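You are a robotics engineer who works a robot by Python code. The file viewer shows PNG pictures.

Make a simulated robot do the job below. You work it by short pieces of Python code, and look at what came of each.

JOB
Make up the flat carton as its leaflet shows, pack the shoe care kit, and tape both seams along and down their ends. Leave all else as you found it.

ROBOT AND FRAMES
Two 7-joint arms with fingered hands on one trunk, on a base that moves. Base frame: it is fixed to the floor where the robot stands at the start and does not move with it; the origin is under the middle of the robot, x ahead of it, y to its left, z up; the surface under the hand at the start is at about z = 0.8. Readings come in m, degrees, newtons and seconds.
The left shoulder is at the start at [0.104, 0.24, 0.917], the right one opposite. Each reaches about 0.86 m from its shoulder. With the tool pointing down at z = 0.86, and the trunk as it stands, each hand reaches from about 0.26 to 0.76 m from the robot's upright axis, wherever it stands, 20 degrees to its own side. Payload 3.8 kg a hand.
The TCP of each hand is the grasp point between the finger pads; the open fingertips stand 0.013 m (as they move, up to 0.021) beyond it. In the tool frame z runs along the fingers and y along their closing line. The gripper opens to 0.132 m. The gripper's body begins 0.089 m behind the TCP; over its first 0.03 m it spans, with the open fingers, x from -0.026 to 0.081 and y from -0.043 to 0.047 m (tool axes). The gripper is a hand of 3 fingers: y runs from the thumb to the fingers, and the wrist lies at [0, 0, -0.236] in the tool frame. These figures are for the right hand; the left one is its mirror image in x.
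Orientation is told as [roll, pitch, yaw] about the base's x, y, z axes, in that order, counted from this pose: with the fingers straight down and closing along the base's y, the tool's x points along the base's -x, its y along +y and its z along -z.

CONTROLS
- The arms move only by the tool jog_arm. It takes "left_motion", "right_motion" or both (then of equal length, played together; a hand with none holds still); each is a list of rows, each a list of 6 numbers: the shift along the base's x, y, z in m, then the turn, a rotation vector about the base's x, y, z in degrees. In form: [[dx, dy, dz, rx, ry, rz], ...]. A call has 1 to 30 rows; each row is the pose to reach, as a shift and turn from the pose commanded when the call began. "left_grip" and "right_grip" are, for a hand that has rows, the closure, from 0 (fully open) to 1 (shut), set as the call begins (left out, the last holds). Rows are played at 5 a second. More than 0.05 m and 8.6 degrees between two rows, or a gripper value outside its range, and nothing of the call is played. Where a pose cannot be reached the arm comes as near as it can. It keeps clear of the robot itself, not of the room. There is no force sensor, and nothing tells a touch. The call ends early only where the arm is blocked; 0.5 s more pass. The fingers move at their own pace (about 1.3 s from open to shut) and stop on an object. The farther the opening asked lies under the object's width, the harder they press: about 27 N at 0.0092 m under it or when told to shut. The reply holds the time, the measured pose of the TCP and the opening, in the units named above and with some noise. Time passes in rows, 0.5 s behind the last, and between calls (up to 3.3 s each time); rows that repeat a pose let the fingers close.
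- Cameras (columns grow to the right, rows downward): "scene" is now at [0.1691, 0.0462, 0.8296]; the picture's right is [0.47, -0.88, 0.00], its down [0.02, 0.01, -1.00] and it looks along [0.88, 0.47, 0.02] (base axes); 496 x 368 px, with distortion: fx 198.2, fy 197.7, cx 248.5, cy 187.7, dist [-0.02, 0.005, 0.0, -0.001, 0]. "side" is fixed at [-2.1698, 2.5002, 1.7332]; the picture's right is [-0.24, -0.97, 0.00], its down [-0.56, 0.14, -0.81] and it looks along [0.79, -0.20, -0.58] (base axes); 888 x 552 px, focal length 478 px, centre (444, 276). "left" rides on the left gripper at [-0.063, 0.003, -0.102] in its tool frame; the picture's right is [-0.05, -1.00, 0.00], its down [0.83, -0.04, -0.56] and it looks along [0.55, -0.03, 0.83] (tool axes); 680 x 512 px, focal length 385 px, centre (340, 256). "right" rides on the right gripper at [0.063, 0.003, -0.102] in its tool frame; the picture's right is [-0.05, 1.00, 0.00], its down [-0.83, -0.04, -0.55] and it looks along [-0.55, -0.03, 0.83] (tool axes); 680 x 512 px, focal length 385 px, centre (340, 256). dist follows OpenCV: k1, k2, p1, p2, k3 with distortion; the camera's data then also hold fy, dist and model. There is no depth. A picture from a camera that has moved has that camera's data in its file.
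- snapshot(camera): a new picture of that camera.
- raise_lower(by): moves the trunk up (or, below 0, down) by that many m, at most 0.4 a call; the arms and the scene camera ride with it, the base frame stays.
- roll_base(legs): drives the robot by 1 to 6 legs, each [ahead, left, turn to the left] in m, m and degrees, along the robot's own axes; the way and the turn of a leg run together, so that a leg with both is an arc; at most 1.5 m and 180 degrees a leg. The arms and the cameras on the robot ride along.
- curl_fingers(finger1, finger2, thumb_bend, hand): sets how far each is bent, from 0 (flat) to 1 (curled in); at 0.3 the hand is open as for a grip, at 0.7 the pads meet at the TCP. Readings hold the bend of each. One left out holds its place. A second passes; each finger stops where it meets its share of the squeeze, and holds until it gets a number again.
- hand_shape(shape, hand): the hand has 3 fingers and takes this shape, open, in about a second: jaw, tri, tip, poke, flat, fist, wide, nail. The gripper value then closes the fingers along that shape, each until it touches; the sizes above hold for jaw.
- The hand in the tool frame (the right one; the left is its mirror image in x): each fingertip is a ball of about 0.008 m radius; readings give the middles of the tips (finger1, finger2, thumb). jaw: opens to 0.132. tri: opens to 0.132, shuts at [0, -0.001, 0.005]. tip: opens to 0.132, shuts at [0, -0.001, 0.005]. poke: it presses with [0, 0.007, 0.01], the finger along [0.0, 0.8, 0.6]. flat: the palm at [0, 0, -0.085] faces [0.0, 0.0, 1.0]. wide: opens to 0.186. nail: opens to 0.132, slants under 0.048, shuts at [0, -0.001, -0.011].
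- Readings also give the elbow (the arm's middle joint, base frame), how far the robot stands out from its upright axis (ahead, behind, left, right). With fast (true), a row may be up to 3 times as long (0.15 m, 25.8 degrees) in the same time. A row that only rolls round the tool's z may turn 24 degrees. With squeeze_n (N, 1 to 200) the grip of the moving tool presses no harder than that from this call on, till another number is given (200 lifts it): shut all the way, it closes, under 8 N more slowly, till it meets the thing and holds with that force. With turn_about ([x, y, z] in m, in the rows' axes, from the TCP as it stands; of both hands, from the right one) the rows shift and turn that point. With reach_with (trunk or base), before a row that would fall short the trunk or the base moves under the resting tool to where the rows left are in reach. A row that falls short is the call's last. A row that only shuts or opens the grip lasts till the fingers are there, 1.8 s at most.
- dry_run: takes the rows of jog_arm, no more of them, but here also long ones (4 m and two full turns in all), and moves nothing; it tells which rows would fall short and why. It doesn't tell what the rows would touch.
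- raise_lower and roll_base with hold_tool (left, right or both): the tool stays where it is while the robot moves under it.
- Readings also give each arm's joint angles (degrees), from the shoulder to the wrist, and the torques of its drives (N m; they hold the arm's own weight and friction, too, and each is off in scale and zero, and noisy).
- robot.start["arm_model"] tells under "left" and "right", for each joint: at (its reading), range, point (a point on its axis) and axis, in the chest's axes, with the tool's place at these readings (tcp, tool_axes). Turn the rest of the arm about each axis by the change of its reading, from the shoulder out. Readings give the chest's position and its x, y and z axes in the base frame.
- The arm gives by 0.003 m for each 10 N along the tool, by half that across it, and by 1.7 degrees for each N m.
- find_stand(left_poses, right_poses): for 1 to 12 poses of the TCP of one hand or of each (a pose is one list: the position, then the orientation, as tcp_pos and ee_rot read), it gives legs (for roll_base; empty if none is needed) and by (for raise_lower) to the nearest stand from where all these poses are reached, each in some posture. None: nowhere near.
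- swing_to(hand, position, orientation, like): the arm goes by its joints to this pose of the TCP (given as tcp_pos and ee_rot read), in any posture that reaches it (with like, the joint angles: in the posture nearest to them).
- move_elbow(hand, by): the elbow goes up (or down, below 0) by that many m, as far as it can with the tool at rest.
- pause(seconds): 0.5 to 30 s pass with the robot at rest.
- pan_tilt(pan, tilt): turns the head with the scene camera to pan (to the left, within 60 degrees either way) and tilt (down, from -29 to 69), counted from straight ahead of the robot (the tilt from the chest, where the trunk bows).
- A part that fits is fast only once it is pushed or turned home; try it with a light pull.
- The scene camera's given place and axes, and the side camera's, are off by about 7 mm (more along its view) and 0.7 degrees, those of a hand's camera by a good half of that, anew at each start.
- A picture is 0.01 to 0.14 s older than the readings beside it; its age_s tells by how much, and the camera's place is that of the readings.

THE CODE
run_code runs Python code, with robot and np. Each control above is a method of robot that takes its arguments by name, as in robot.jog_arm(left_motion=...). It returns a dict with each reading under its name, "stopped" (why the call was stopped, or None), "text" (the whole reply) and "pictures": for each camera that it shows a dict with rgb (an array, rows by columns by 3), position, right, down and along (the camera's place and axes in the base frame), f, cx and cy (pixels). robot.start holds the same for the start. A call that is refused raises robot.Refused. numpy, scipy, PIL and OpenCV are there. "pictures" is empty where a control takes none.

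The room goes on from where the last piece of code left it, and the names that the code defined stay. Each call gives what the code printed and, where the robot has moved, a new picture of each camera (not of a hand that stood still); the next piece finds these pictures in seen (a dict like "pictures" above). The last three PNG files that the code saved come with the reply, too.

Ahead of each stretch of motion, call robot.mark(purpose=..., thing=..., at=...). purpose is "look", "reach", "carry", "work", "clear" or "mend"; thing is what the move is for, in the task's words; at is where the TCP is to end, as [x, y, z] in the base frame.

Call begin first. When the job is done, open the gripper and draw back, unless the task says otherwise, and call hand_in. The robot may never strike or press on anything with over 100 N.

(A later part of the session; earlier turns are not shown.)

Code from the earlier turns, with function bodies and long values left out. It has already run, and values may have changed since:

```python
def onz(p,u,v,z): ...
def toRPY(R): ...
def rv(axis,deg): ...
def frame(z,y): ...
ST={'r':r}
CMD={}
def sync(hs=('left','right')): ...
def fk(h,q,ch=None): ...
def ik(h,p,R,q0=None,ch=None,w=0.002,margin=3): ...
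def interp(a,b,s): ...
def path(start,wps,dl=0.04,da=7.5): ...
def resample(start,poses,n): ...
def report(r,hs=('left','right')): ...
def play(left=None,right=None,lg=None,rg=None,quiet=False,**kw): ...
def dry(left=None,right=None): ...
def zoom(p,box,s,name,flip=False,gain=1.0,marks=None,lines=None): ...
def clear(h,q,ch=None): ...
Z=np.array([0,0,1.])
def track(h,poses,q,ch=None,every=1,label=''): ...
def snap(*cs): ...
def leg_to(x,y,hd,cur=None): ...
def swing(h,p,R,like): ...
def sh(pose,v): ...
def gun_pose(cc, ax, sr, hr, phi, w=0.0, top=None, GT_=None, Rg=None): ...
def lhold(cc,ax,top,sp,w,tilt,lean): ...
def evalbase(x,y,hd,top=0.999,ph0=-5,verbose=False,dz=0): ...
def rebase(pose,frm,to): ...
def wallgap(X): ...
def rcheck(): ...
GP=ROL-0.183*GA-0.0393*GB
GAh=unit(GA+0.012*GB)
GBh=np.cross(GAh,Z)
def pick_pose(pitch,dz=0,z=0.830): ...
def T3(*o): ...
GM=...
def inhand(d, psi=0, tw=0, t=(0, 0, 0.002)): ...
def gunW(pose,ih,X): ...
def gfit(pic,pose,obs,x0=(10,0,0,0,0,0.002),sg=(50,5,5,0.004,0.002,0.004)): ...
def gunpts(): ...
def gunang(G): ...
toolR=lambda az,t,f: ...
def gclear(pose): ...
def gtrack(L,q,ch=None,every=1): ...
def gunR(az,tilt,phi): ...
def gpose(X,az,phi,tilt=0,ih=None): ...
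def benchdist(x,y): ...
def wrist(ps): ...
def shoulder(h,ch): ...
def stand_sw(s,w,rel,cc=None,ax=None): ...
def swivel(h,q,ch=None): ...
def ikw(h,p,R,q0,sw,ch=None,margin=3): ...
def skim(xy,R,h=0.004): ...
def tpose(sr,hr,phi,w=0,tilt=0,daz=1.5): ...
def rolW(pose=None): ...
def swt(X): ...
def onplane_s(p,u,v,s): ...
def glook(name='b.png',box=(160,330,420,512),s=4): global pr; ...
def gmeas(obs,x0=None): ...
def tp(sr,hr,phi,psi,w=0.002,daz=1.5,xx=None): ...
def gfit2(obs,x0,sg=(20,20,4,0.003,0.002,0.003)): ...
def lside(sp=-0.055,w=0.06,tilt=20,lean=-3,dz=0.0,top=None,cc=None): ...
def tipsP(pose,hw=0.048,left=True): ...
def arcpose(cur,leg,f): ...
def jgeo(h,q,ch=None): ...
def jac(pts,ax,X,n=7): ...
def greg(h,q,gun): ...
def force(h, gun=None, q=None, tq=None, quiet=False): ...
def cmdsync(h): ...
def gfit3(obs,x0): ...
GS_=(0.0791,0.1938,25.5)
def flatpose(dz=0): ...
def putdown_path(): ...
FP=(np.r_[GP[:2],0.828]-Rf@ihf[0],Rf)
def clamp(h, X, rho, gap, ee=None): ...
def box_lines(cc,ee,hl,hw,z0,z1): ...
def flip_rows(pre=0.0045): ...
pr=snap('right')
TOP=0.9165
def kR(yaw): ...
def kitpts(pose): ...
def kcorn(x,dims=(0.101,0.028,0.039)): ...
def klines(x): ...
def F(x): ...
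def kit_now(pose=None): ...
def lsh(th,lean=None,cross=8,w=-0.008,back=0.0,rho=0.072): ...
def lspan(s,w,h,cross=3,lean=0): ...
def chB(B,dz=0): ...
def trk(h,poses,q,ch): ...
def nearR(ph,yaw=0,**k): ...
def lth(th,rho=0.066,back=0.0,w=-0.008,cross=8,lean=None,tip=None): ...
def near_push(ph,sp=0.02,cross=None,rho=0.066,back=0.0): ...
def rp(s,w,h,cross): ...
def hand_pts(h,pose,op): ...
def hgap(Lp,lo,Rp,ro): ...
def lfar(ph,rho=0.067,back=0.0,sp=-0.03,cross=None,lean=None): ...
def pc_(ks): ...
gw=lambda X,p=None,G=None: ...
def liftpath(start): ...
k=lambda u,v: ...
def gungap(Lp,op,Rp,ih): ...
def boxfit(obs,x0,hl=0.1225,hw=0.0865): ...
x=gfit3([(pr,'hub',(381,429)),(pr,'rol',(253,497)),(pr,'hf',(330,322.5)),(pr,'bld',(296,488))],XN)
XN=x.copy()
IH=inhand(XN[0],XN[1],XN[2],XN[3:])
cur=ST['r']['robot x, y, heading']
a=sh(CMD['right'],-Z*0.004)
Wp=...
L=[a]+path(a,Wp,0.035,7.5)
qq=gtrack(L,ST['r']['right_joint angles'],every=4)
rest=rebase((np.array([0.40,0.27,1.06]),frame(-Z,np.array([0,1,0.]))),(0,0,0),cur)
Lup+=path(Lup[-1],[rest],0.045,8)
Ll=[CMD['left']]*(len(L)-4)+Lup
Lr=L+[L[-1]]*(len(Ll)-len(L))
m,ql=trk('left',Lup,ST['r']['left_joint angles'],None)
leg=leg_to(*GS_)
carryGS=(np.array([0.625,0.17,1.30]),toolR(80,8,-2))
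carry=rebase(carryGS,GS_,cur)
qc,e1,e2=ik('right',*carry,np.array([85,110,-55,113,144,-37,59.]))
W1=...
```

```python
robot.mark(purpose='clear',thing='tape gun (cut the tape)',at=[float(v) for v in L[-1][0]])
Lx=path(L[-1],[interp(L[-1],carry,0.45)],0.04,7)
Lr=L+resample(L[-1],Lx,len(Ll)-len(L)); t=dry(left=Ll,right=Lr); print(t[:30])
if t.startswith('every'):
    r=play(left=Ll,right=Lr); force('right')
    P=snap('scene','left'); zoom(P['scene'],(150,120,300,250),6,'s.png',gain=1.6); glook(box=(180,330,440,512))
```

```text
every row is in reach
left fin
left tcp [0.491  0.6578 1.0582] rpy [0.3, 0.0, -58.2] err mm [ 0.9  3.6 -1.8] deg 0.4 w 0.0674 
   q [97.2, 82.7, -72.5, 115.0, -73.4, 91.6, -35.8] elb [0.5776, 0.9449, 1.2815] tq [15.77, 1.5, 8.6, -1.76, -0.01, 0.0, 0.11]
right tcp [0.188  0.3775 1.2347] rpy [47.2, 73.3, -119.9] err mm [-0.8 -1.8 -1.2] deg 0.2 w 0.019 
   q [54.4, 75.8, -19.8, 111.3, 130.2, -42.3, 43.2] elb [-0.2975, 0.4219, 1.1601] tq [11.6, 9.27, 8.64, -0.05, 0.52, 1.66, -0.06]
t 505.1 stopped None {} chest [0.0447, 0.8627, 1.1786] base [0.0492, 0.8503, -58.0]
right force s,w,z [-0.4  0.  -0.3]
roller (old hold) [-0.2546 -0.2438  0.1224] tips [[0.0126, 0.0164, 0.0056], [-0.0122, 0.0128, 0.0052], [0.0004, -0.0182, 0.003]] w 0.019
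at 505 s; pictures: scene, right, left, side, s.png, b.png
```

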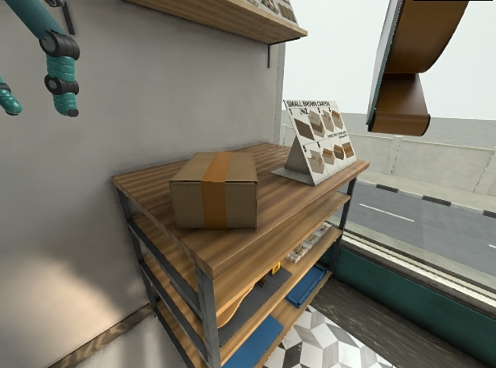

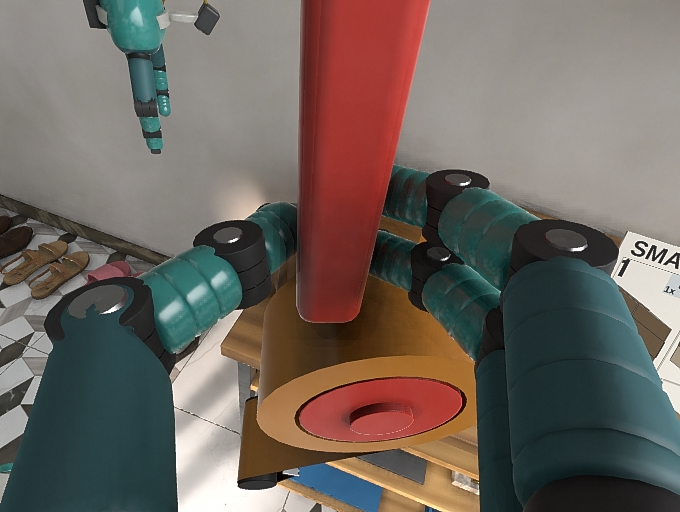

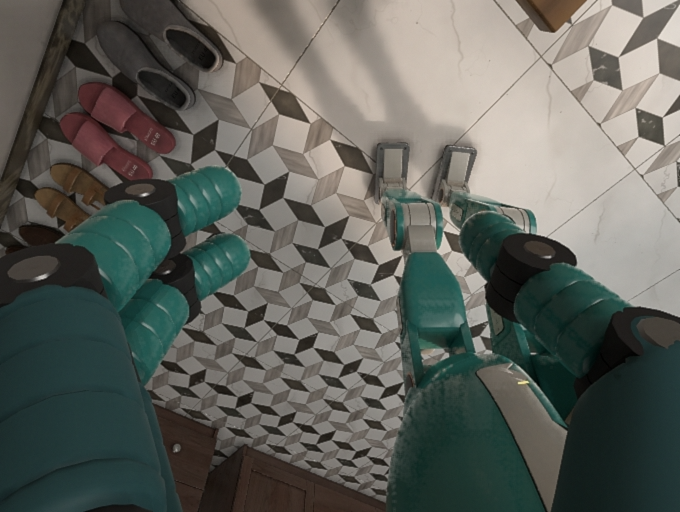

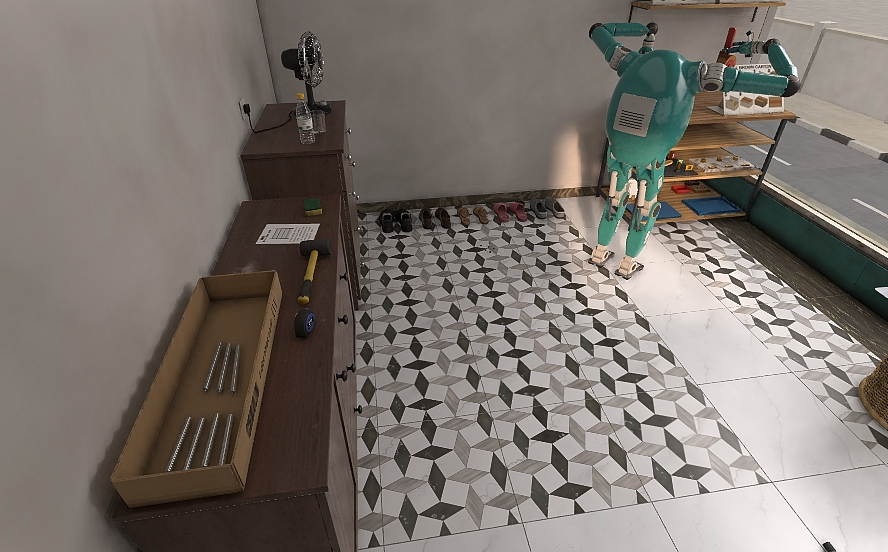

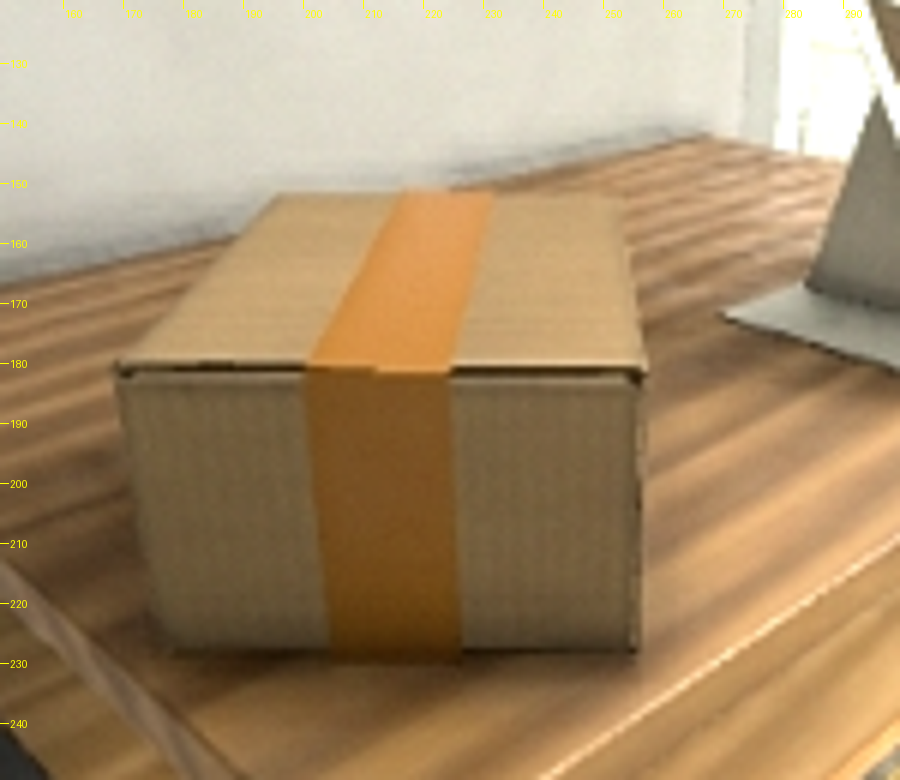

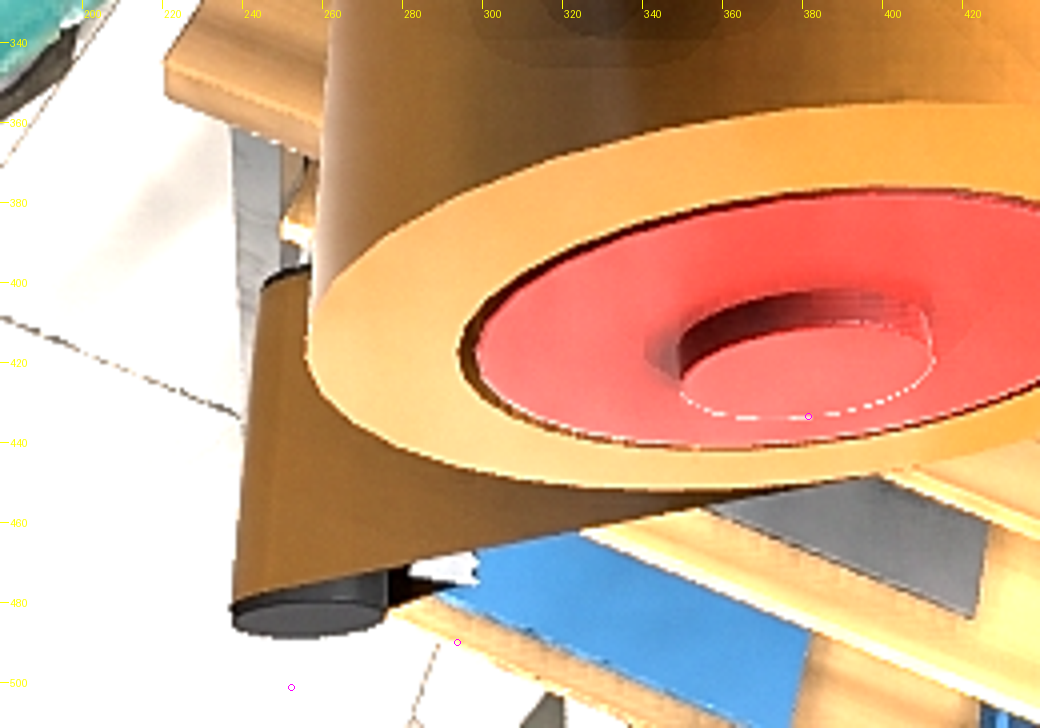

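```python
x=gfit3([(pr,'hub',(381,422)),(pr,'rol',(256.5,484)),(pr,'hf',(329.5,322)),(pr,'bld',(298.5,475))],XN); XN=x.copy(); IH=inhand(XN[0],XN[1],XN[2],XN[3:])
cur=ST['r']['robot x, y, heading']
carryGS=(np.array([0.625,0.17,1.30]),toolR(80,6,-2)); carry=rebase(carryGS,GS_,cur)
qc,e1,e2=ik('right',*carry,np.array([90,107,-60,110,149,-37,48.])); print(np.round(qc),e1,e2)
leg=leg_to(*GS_); lf=[gclear(rebase(carry,cur,arcpose(cur,leg,f)))['leaf'] for f in np.linspace(0.5,1,9)]; print(lf)
if e1<0.5 and min(lf)>0.05:
    robot.mark(purpose='carry',thing='tape gun',at=[float(v) for v in FP[0]])
    r=swing('right',*carry,qc)
    if r['right_elbow'][2]>1.26 and not r['stopped']:
        r=robot.roll_base(legs=[leg]); ST['r']=r; sync(); report(r); rcheck()
        glook(box=(180,330,440,512))
```

```text
[12.1091  7.0502  4.0889 -0.0039 -0.0019  0.0066] res [ 1.2  0.4  0.6  0.6 -0.6  0.2 -1.3 -1.1] roller [-0.2495 -0.2359  0.1222] [18.3 -0.2  5.2]
[ 90. 107. -60. 110. 148. -37.  49.] 0.00022422032164006361 0.00022184696030330187
[0.184, 0.153, 0.128, 0.111, 0.103, 0.083, 0.064, 0.067, 0.087]
right tcp [0.0865 0.304  1.2995] rpy [16.9, 71.3, -171.2] err mm [-0.9 -1.2 -0.5] deg 0.4 w 0.019 
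   q [80.6, 106.9, -49.8, 109.8, 147.0, -37.1, 50.2] elb [-0.3721, 0.5042, 1.2918] tq [8.33, 6.48, 8.57, -3.27, 0.42, 1.63, -0.03]
t 506.9 stopped None {} chest [0.0446, 0.8625, 1.1783] base [0.0492, 0.8503, -58.0]
left tcp [0.3169 0.6093 1.0584] rpy [0.3, 0.3, 25.2] err mm [0. 0. 0.] deg 0.0 w 0.0674 
   q [97.3, 82.6, -72.5, 114.8, -73.2, 91.7, -35.6] elb [0.0473, 0.7274, 1.2816] tq [15.33, 1.84, 8.92, -1.53, -0.06, -0.07, 0.07]
right tcp [0.6198 0.1676 1.299 ] rpy [17.1, 71.2, -87.8] err mm [0. 0. 0.] deg 0.0 w 0.019 
   q [80.6, 106.8, -49.7, 109.8, 146.8, -37.1, 50.4] elb [0.3701, -0.2676, 1.293] tq [9.0, 6.5, 8.85, -3.77, 0.55, 1.58, -0.13]
t 513.7 stopped None {'cut short': 'leg 1'} chest [0.0624, 0.1868, 1.1785] base [0.0701, 0.1945, 25.2]
clear {'leaf': 0.207, 'shelf': 0.089, 'table': 0.385} elbow wall gap 0.145
roller (old hold) [ 0.178  -0.0875  0.1909] tips [[0.0118, 0.0153, 0.0032], [-0.0126, 0.0141, 0.005], [0.0004, -0.0182, 0.003]] w 0.019
at 514 s; pictures: scene, right, left, side, b.png
```

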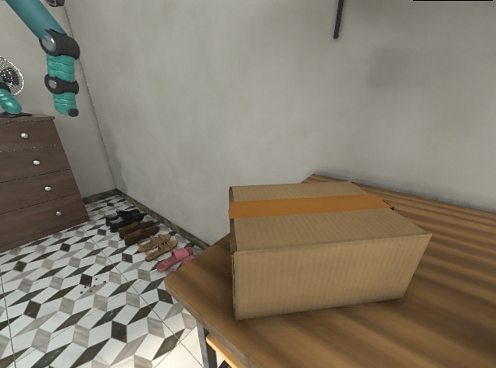

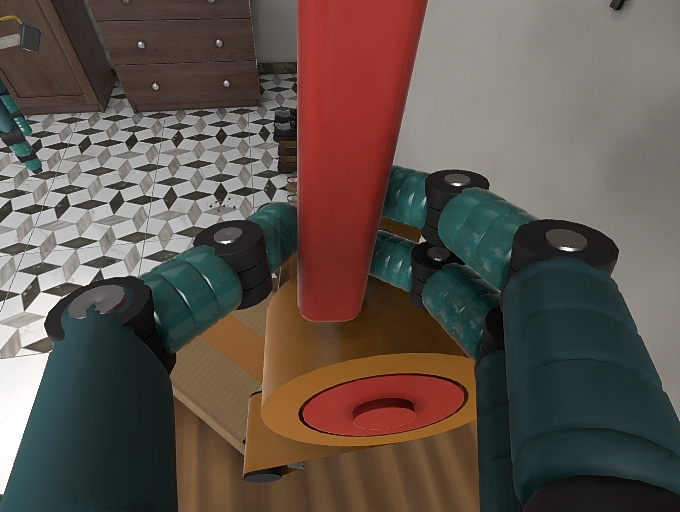

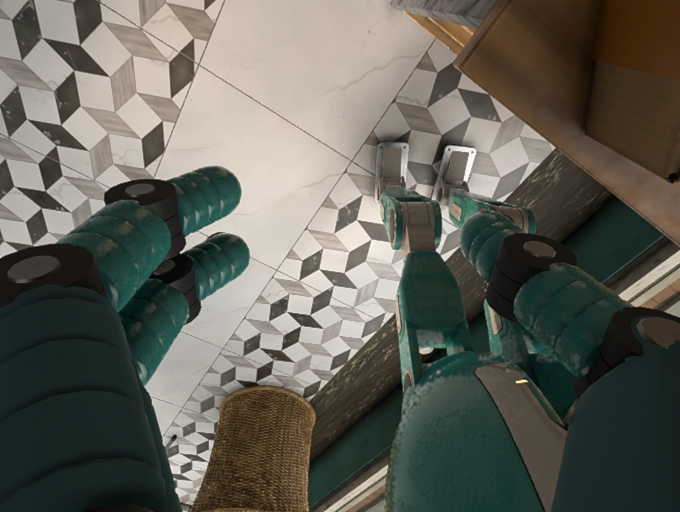

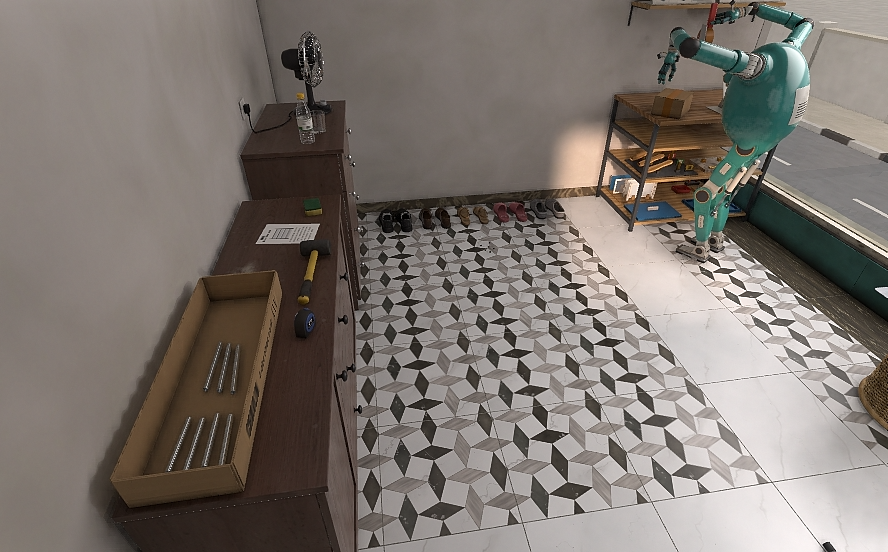

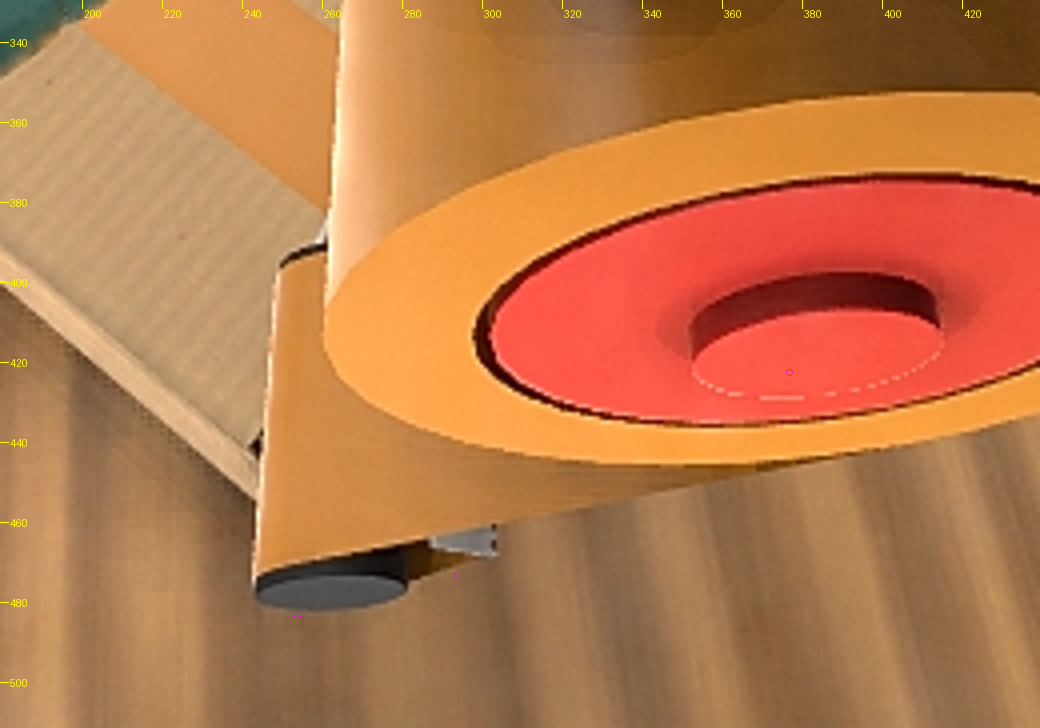

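```python
x=gfit3([(pr,'hub',(384,417.5)),(pr,'rol',(262,477)),(pr,'hf',(331,321.5)),(pr,'bld',(303,468))],XN); XN=x.copy(); IH=inhand(XN[0],XN[1],XN[2],XN[3:])
W1=[((0.64,0.13,1.245),toolR(82,7,-2)),((0.65,0.07,1.165),toolR(86,15,-2)),((0.658,0.0,1.09),toolR(94,28,-1)),((0.672,-0.10,1.012),toolR(108,40,0))]
La_=path(CMD['right'],W1,0.045,7); fp=flatpose()
W2=[skim((0.685,-0.16),toolR(118,48,0),0.008),skim((0.70,-0.215),toolR(140,64,-4),0.005),skim((0.7085,-0.248),rv(np.cross(Z,GAh),10)@fp[1],0.003)]
Lb_=[skim(p[:2],R,0.004+0.012*max(0,1-i/3)) for i,(p,R) in enumerate(path(La_[-1],W2,0.03,6))]
print(len(La_),len(Lb_)); qq=gtrack(La_+Lb_+path(Lb_[-1],[fp],0.012,4),ST['r']['right_joint angles'],every=2)
print(dry(right=La_+Lb_[:8])[:200]); print(fp[0],toRPY(fp[1]),FP[0],toRPY(FP[1]))
```

```text
[13.2403  6.1654  4.6227 -0.0039  0.0001  0.0068] res [ 0.3  0.1  0.9  0.7 -0.9  0.1 -1.  -0.8] roller [ 0.1799 -0.0818  0.1901] [80.1  4.7 -1.1]
11 12
0 [0.63  0.149 1.272] [ 77. 109. -52. 109. 154. -38.  40.] 0.0 0.0 {'leaf': 0.203, 'shelf': 0.083, 'table': 0.385} elb [ 0.36 -0.27  1.29] {'z': np.float64(0.262), 'leaf': 0.067, 'shelf': 0.09, 'win': np.float64(0.543)}
2 [0.643 0.11  1.218] [ 96. 111. -81. 106. 161. -43.  25.] 0.0 0.1 {'leaf': 0.167, 'shelf': 0.075, 'table': 0.388} elb [ 0.35 -0.28  1.29] {'z': np.float64(0.209), 'leaf': 0.063, 'shelf': 0.078, 'win': np.float64(0.49)}
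4 [0.65  0.07  1.165] [ 109.  112. -102.  102.  161.  -50.   15.] 0.0 0.0 {'leaf': 0.136, 'shelf': 0.071, 'table': 0.365} elb [ 0.35 -0.28  1.29] {'z': np.float64(0.156), 'leaf': 0.092, 'shelf': 0.1, 'win': np.float64(0.43)}
6 [0.655 0.023 1.115] [ 107.  110. -104.   94.  157.  -59.    7.] 0.0 0.0 {'leaf': 0.119, 'shelf': 0.066, 'table': 0.328} elb [ 0.36 -0.28  1.29] {'z': np.float64(0.111), 'leaf': 0.108, 'shelf': 0.143, 'win': np.float64(0.352)}
8 [ 0.663 -0.033  1.064] [ 102.  106. -107.   84.  155.  -69.   -6.] 0.0 0.0 {'leaf': 0.114, 'shelf': 0.073, 'table': 0.288} elb [ 0.38 -0.27  1.28] {'z': np.float64(0.069), 'leaf': 0.123, 'shelf': 0.195, 'win': np.float64(0.269)}
10 [ 0.672 -0.1    1.012] [  96.  101. -110.   70.  153.  -78.  -24.] 0.0 0.0 {'leaf': 0.123, 'shelf': 0.094, 'table': 0.245} elb [ 0.4  -0.25  1.27] {'z': np.float64(0.031), 'leaf': 0.113, 'shelf': 0.253, 'win': np.float64(0.183)}
12 [ 0.681 -0.14   0.983] [  92.   96. -112.   60.  152.  -81.  -35.] 0.0 0.0 {'leaf': 0.118, 'shelf': 0.105, 'table': 0.22} elb [ 0.42 -0.24  1.26] {'z': np.float64(0.012), 'leaf': 0.116, 'shelf': 0.287, 'win': np.float64(0.136)}
14 [ 0.688 -0.171  0.961] [  89.   93. -113.   53.  149.  -83.  -45.] 0.0 0.0 {'leaf': 0.111, 'shelf': 0.112, 'table': 0.204} elb [ 0.44 -0.23  1.25] {'z': np.float64(0.004), 'leaf': 0.124, 'shelf': 0.316, 'win': np.float64(0.101)}
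16 [ 0.694 -0.193  0.943] [  89.   91. -113.   52.  144.  -80.  -52.] 0.0 0.0 {'leaf': 0.107, 'shelf': 0.116, 'table': 0.191} elb [ 0.44 -0.22  1.25] {'z': np.float64(0.004), 'leaf': 0.132, 'shelf': 0.343, 'win': np.float64(0.081)}
18 [ 0.7   -0.215  0.924] [  88.   90. -114.   52.  139.  -76.  -58.] 0.0 0.0 {'leaf': 0.101, 'shelf': 0.125, 'table': 0.174} elb [ 0.44 -0.22  1.24] {'z': np.float64(0.004), 'leaf': 0.144, 'shelf': 0.373, 'win': np.float64(0.066)}
20 [ 0.704 -0.231  0.9  ] [  87.   93. -115.   60.  133.  -66.  -65.] 0.0 0.0 {'leaf': 0.09, 'shelf': 0.144, 'table': 0.152} elb [ 0.43 -0.23  1.25] {'z': np.float64(0.004), 'leaf': 0.156, 'shelf': 0.411, 'win': np.float64(0.068)}
22 [ 0.708 -0.248  0.873] [  84.   95. -115.   66.  129.  -54.  -71.] 0.0 0.0 {'leaf': 0.071, 'shelf': 0.169, 'table': 0.125} elb [ 0.42 -0.24  1.25] {'z': np.float64(0.004), 'leaf': 0.173, 'shelf': 0.453, 'win': np.float64(0.075)}
24 [ 0.706 -0.25   0.853] [  84.   97. -117.   73.  124.  -44.  -67.] 0.0 0.0 {'leaf': 0.054, 'shelf': 0.189, 'table': 0.105} elb [ 0.41 -0.25  1.25] {'z': np.float64(0.002), 'leaf': 0.184, 'shelf': 0.475, 'win': np.float64(0.073)}
26 [ 0.704 -0.251  0.834] [  83.   98. -120.   78.  118.  -35.  -60.] 0.0 0.0 {'leaf': 0.034, 'shelf': 0.209, 'table': 0.084} elb [ 0.41 -0.25  1.25] {'z': np.float64(-0.0), 'leaf': 0.196, 'shelf': 0.491, 'win': np.float64(0.072)}
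every row is in reach
right fingertips at the last pose, as now bent (base frame): [[0.701, -0.195, 0.925], [0.718, -0.211, 0.919], [0.688, -0.228, 0.921]]
[ 0.7044 -0.2515  0.8337] [  4.7306 -13.6928 -21.0877] [ 0.7096 -0.252   0.833 ] [  3.0008  -4.2037 -22.3656]
at 514 s; pictures: scene, side
```

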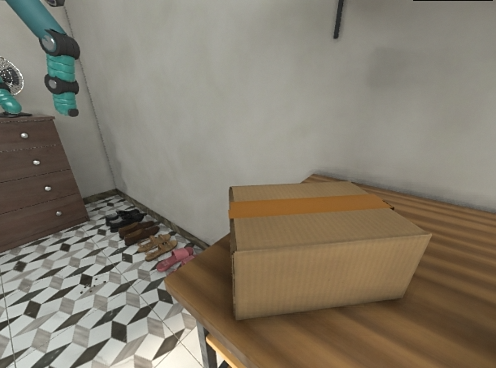

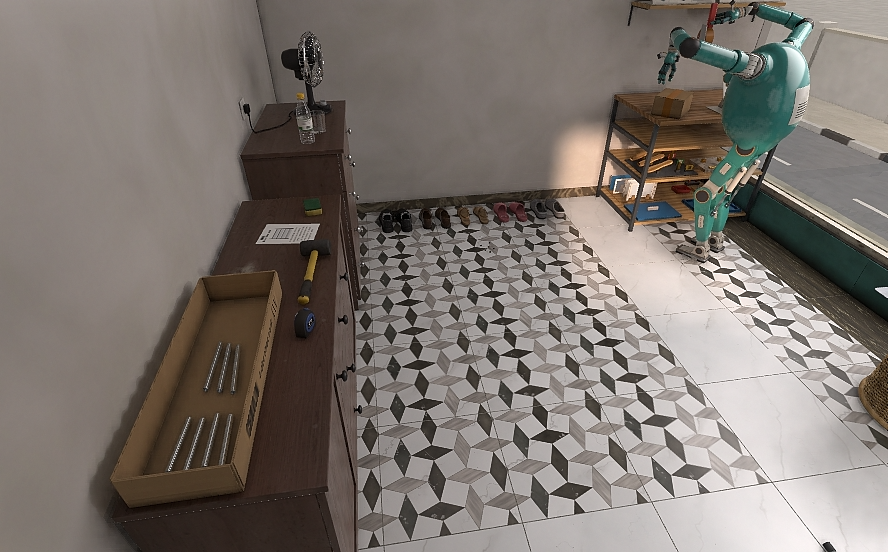

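```python
r=play(right=La_+Lb_[:8]); rcheck(); force('right'); glook(box=(180,300,480,512),s=3.4)
ihf=inhand(5,5,3.5,[-0.002,-0.001,0.005]); G=np.column_stack([GAh,GBh,Z]); Rf=G@ihf[1].T; FP2=(np.r_[GP[:2],0.828]-Rf@ihf[0],Rf); print(FP2[0],toRPY(Rf))
Lp=path(CMD['right'],[(np.array([0.706,-0.24,0.887]),rv(np.cross(Z,GAh),9)@Rf),(FP2[0]+Z*0.012,rv(np.cross(Z,GAh),2)@Rf),FP2],0.018,5)
qq=gtrack(Lp,ST['r']['right_joint angles'],every=2); print(dry(right=Lp)[:40])
```

```text
right tcp [ 0.6987 -0.2154  0.9241] rpy [5.0, 12.0, -38.8] err mm [-1.3 -0.4  0. ] deg 0.4 w 0.0189 
   q [69.5, 91.3, -83.5, 52.7, 125.0, -81.5, -53.6] elb [0.4334, -0.2325, 1.2174] tq [9.4, 11.75, 5.84, -2.39, 0.38, 0.12, -0.1]
t 518.0 stopped None {} chest [0.0623, 0.1869, 1.1782] base [0.0701, 0.1945, 25.2]
clear {'leaf': 0.085, 'shelf': 0.132, 'table': 0.174} elbow wall gap 0.185
right force s,w,z [-1.  -0.5  1.4]
roller (old hold) [ 0.7248 -0.2471 -0.0799] tips [[0.0117, 0.0161, 0.0053], [-0.0116, 0.0143, 0.0058], [0.0, -0.0164, 0.003]] w 0.0189
[ 0.7076 -0.2513  0.8328] [  3.5016  -5.2956 -21.4651]
0 [ 0.702 -0.221  0.915] [ 69.  91. -84.  53. 124. -79. -58.] 0.0 0.0 {'leaf': 0.081, 'shelf': 0.138, 'table': 0.166} elb [ 0.43 -0.23  1.22] {'z': np.float64(0.001), 'leaf': 0.147, 'shelf': 0.387, 'win': np.float64(0.069)}
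2 [ 0.704 -0.234  0.896] [ 67.  92. -84.  56. 122. -74. -66.] 0.0 0.0 {'leaf': 0.072, 'shelf': 0.152, 'table': 0.148} elb [ 0.43 -0.24  1.21] {'z': np.float64(-0.003), 'leaf': 0.156, 'shelf': 0.413, 'win': np.float64(0.077)}
4 [ 0.707 -0.244  0.873] [ 64.  92. -84.  59. 120. -67. -69.] 0.0 0.0 {'leaf': 0.061, 'shelf': 0.171, 'table': 0.126} elb [ 0.43 -0.24  1.21] {'z': np.float64(-0.011), 'leaf': 0.169, 'shelf': 0.445, 'win': np.float64(0.078)}
6 [ 0.708 -0.251  0.845] [ 60.  93. -86.  64. 118. -57. -67.] 0.0 0.0 {'leaf': 0.043, 'shelf': 0.195, 'table': 0.097} elb [ 0.42 -0.25  1.21] {'z': np.float64(-0.023), 'leaf': 0.187, 'shelf': 0.481, 'win': np.float64(0.07)}
7 [ 0.708 -0.251  0.833] [ 59.  93. -86.  66. 117. -53. -65.] 0.0 0.0 {'leaf': 0.035, 'shelf': 0.205, 'table': 0.085} elb [ 0.42 -0.25  1.21] {'z': np.float64(-0.028), 'leaf': 0.194, 'shelf': 0.496, 'win': np.float64(0.07)}
every row is in reach
right fingertips a
at 518 s; pictures: scene, right, side, b.png
```

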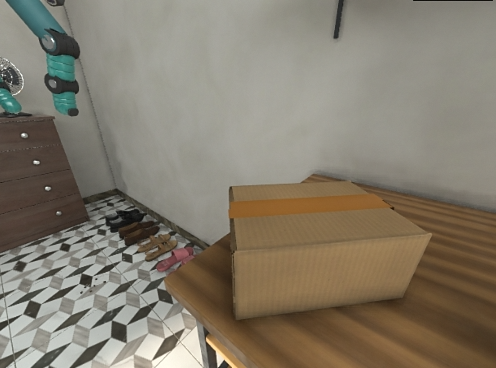

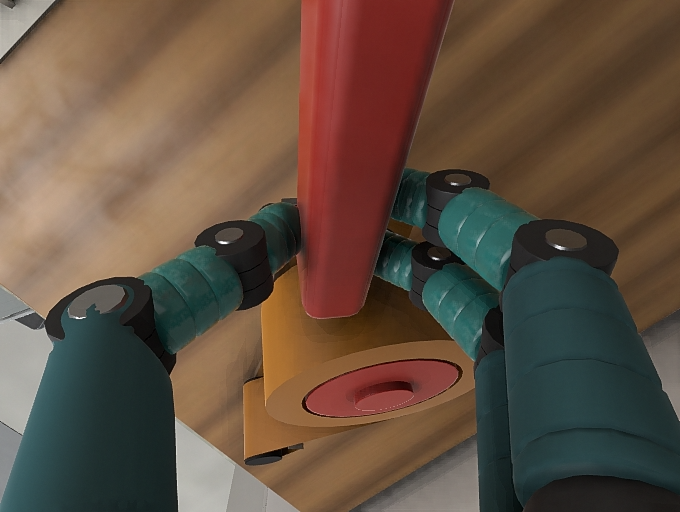

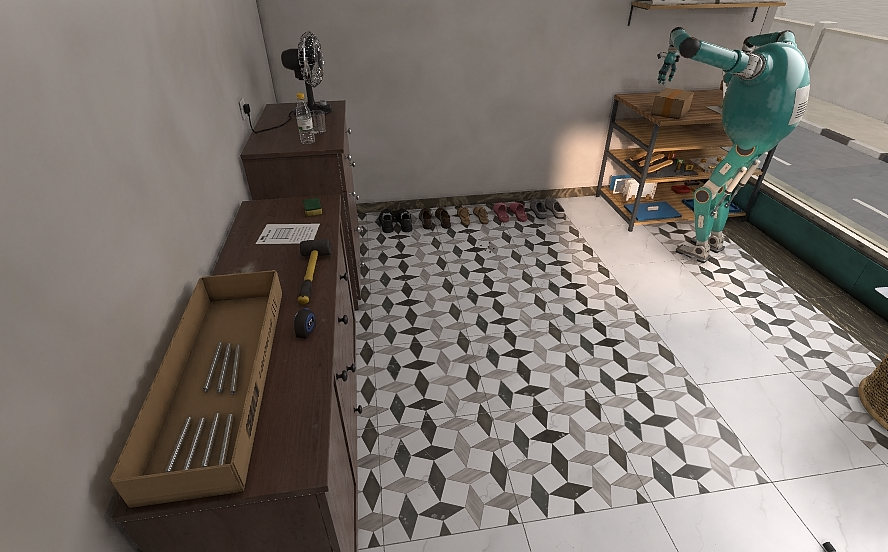

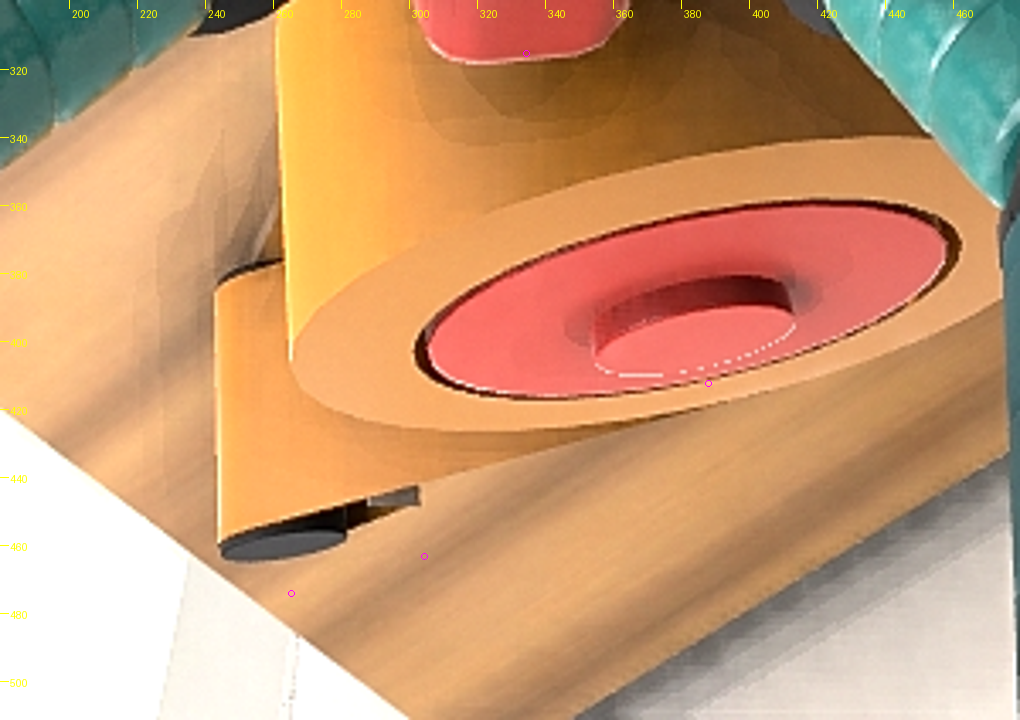

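```python
r=play(right=Lp); rcheck(); force('right')
pg=snap('right')['right']; zoom(pg,(180,130,560,512),2.4,'a.png',gain=1.2,marks=gw(list(GM.values())))
```

```text
right tcp [ 0.7085 -0.251   0.8342] rpy [3.5, -5.4, -21.5] err mm [0.9 0.3 1.4] deg 0.1 w 0.0186 
   q [57.7, 93.4, -83.7, 65.8, 116.0, -53.8, -64.4] elb [0.4178, -0.2515, 1.2049] tq [7.71, 13.24, 5.34, -2.5, 0.16, 0.19, -0.05]
t 520.0 stopped None {} chest [0.0622, 0.187, 1.1782] base [0.0701, 0.1944, 25.2]
clear {'leaf': 0.035, 'shelf': 0.205, 'table': 0.086} elbow wall gap 0.165
right force s,w,z [-1.6 -0.8  3. ]
at 520 s; pictures: scene, right, side, a.png
```

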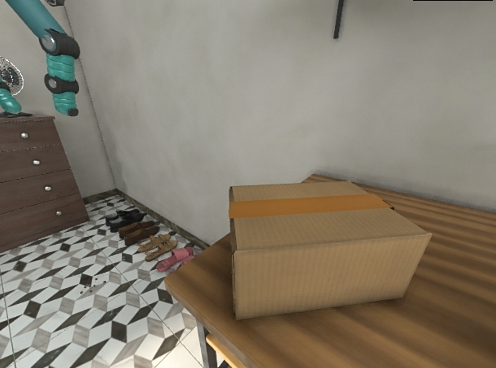

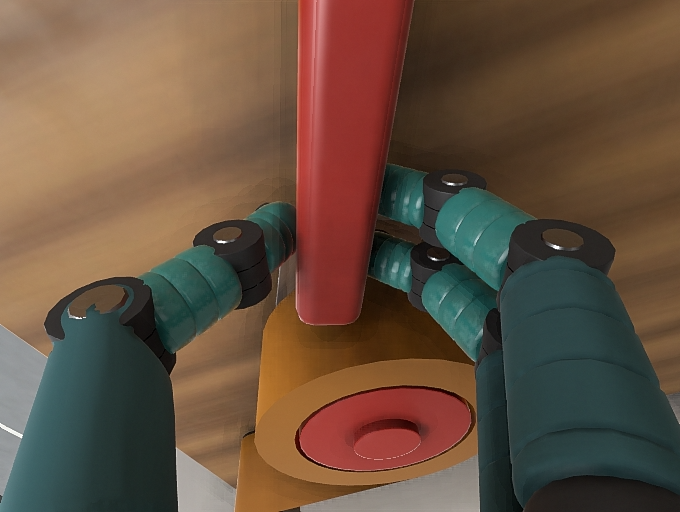

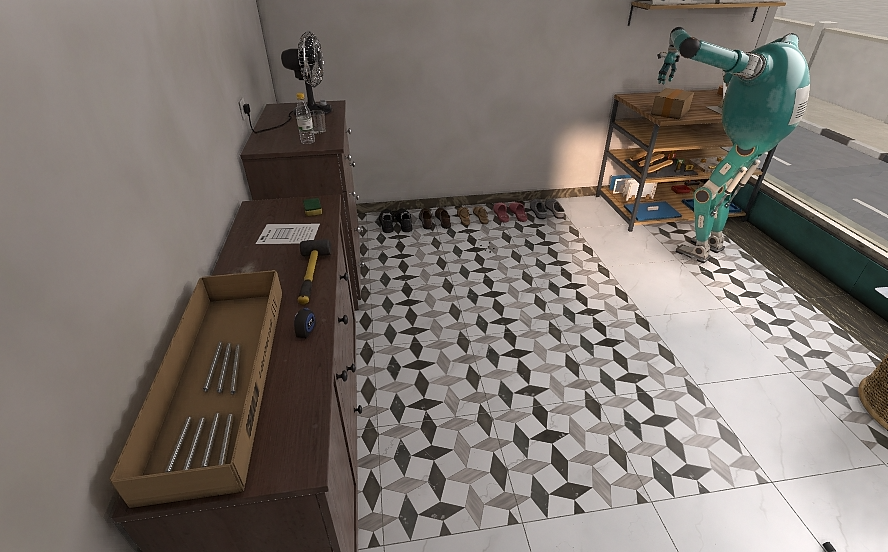

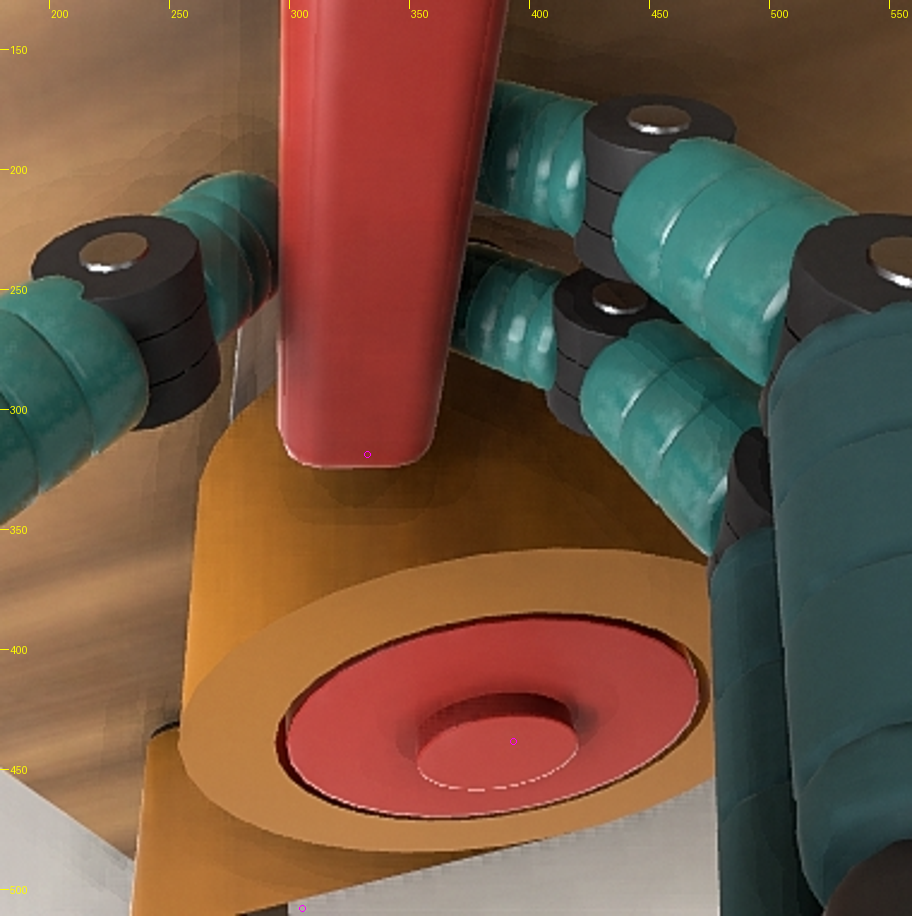

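```python
p_,R_=CMD['right']
Wp=[(p_+Z*0.10,R_),(np.array([0.675,-0.205,1.02]),pick_pose(15)[1]),(np.array([0.625,-0.12,1.115]),pick_pose(22)[1]),(np.array([0.56,-0.02,1.15]),rv(Z,12)@pick_pose(18)[1]),(np.array([0.50,0.06,1.165]),rv(Z,28)@pick_pose(14)[1])]
L=path(CMD['right'],Wp,0.045,7.5)
qq=track('right',L,ST['r']['right_joint angles'],every=2)
d=dry(right=L); print(d[:200],len(L))
if d.startswith('every'):
    robot.mark(purpose='clear',thing='tape gun',at=[float(v) for v in L[-1][0]])
    r=play(right=[CMD['right']]*2+L[:3],rg=0.70,quiet=True); GQ=snap('right')['right']; zoom(GQ,(220,20,520,440),2.2,'a.png',gain=1.3,marks=gw(list(GM.values())))
    r=play(right=L[3:],left=[CMD['left']]*len(L[3:]),rg=0.55,lg=0.3); rcheck(); HASGUN=False
```

```text
0 [ 60.  97. -83.  68. 115. -57. -63.] 0.0 0.0 {'leaf': 0.054, 'shelf': 0.182, 'table': 0.119} elb [ 0.41 -0.26  1.22]
 2 [ 66. 102. -80.  71. 113. -66. -62.] 0.0 0.0 {'leaf': 0.096, 'shelf': 0.127, 'table': 0.185} elb [ 0.39 -0.26  1.25]
 4 [ 70. 110. -76.  90. 101. -68. -43.] 0.0 0.0 {'leaf': 0.073, 'shelf': 0.09, 'table': 0.242} elb [ 0.36 -0.28  1.28]
 6 [ 74. 115. -70. 103.  95. -74. -29.] 0.0 0.0 {'leaf': 0.066, 'shelf': 0.083, 'table': 0.293} elb [ 0.33 -0.29  1.3 ]
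 8 [ 78. 116. -63. 112.  93. -83. -20.] 0.0 0.0 {'leaf': 0.085, 'shelf': 0.105, 'table': 0.338} elb [ 0.33 -0.29  1.3 ]
 10 [ 83. 114. -57. 120.  96. -92. -14.] 0.0 0.0 {'leaf': 0.115, 'shelf': 0.134, 'table': 0.373} elb [ 0.34 -0.28  1.3 ]
 12 [  89.  107.  -52.  125.  102. -100.   -9.] 0.0 0.0 {'leaf': 0.132, 'shelf': 0.168, 'table': 0.39} elb [ 0.37 -0.26  1.3 ]
 14 [  94.  100.  -49.  128.  109. -103.   -7.] 0.0 0.0 {'leaf': 0.147, 'shelf': 0.202, 'table': 0.377} elb [ 0.4  -0.24  1.3 ]
 15 [  97.   95.  -48.  129.  112. -104.   -6.] 0.0 0.0 {'leaf': 0.156, 'shelf': 0.219, 'table': 0.378} elb [ 0.42 -0.22  1.3 ]
every row is in reach
right fingertips at the last pose, as now bent (base frame): [[0.489, 0.076, 1.158], [0.513, 0.073, 1.165], [0.502, 0.042, 1.163]] 16
left tcp [0.3183 0.6099 1.0588] rpy [0.3, 0.3, 25.2] err mm [1.4 0.6 0.4] deg 0.0 w 0.1319 
   q [96.7, 82.1, -73.0, 114.4, -73.5, 91.4, -35.9] elb [0.0424, 0.727, 1.2801] tq [15.82, 2.19, 9.02, -1.19, -0.04, -0.17, 0.03]
right tcp [0.5006 0.061  1.1662] rpy [-0.4, -14.0, 2.2] err mm [0.6 1.  1.2] deg 0.5 w 0.0818 
   q [98.6, 94.7, -51.5, 128.7, 111.3, -103.7, -6.2] elb [0.413, -0.2225, 1.3039] tq [6.9, 1.99, 5.31, -3.01, -0.16, 0.12, -0.02]
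t 525.5 stopped None {} chest [0.0596, 0.1863, 1.1796] base [0.0701, 0.1945, 25.2]
clear {'leaf': 0.157, 'shelf': 0.218, 'table': 0.382} elbow wall gap 0.193
at 525 s; pictures: scene, right, left, side, a.png
```

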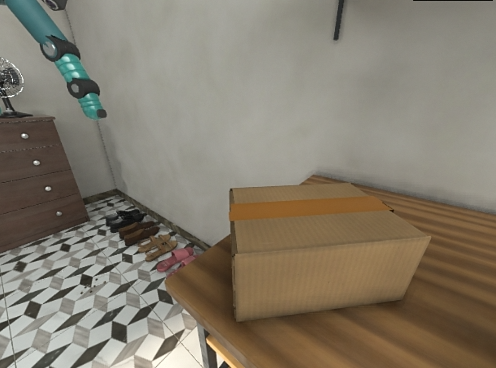

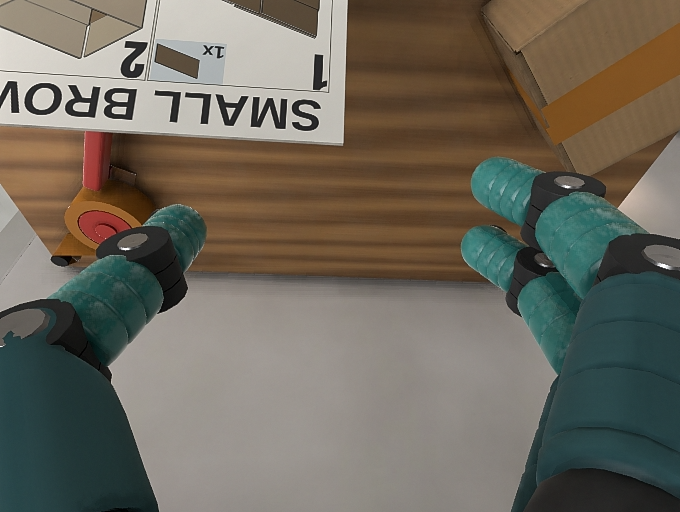

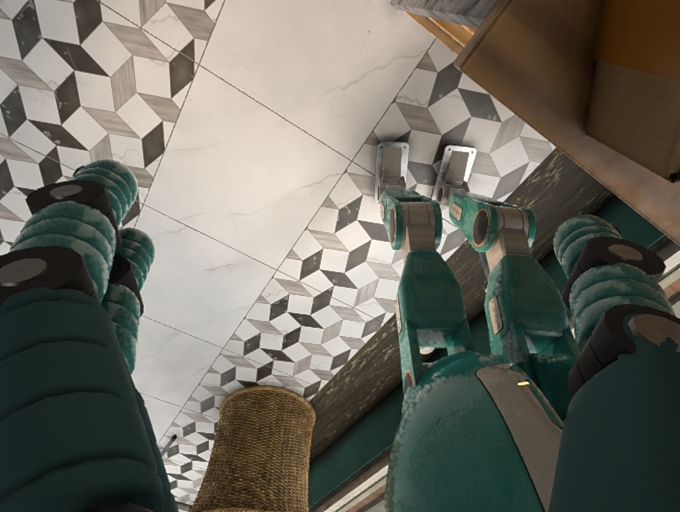

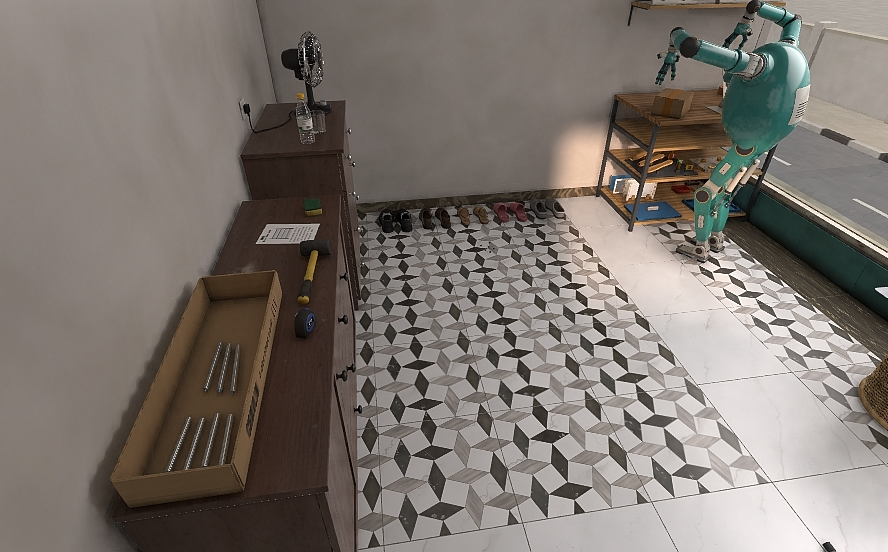

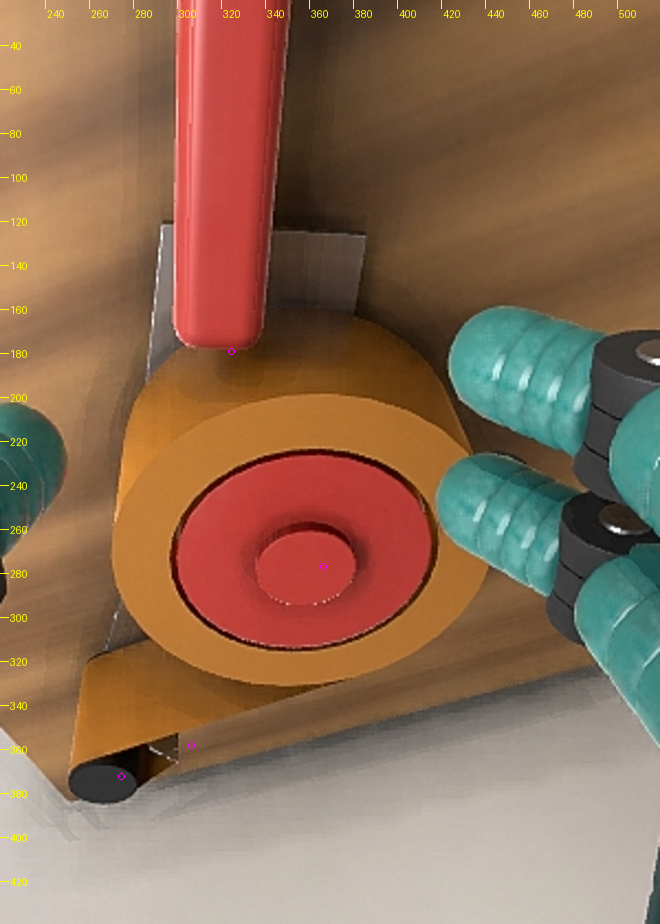

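```python
P=snap()
zoom(P['scene'],(200,150,460,340),3.8,'a.png',gain=1.3)
zoom(P['right'],(300,0,680,220),2.7,'b.png',gain=1.5,marks=[np.array([0.531,0.065,1.066])])
zoom(P['left'],(430,0,680,260),3.2,'c.png',gain=2.2)
print(swt(onz(P['right'],548,141,TOP)),swt(onz(P['right'],543,108,TOP)))
```

```text
[ 0.1298  0.0171 -0.    ] [ 0.122  -0.0208  0.    ]
at 525 s; pictures: a.png, b.png, c.png
```

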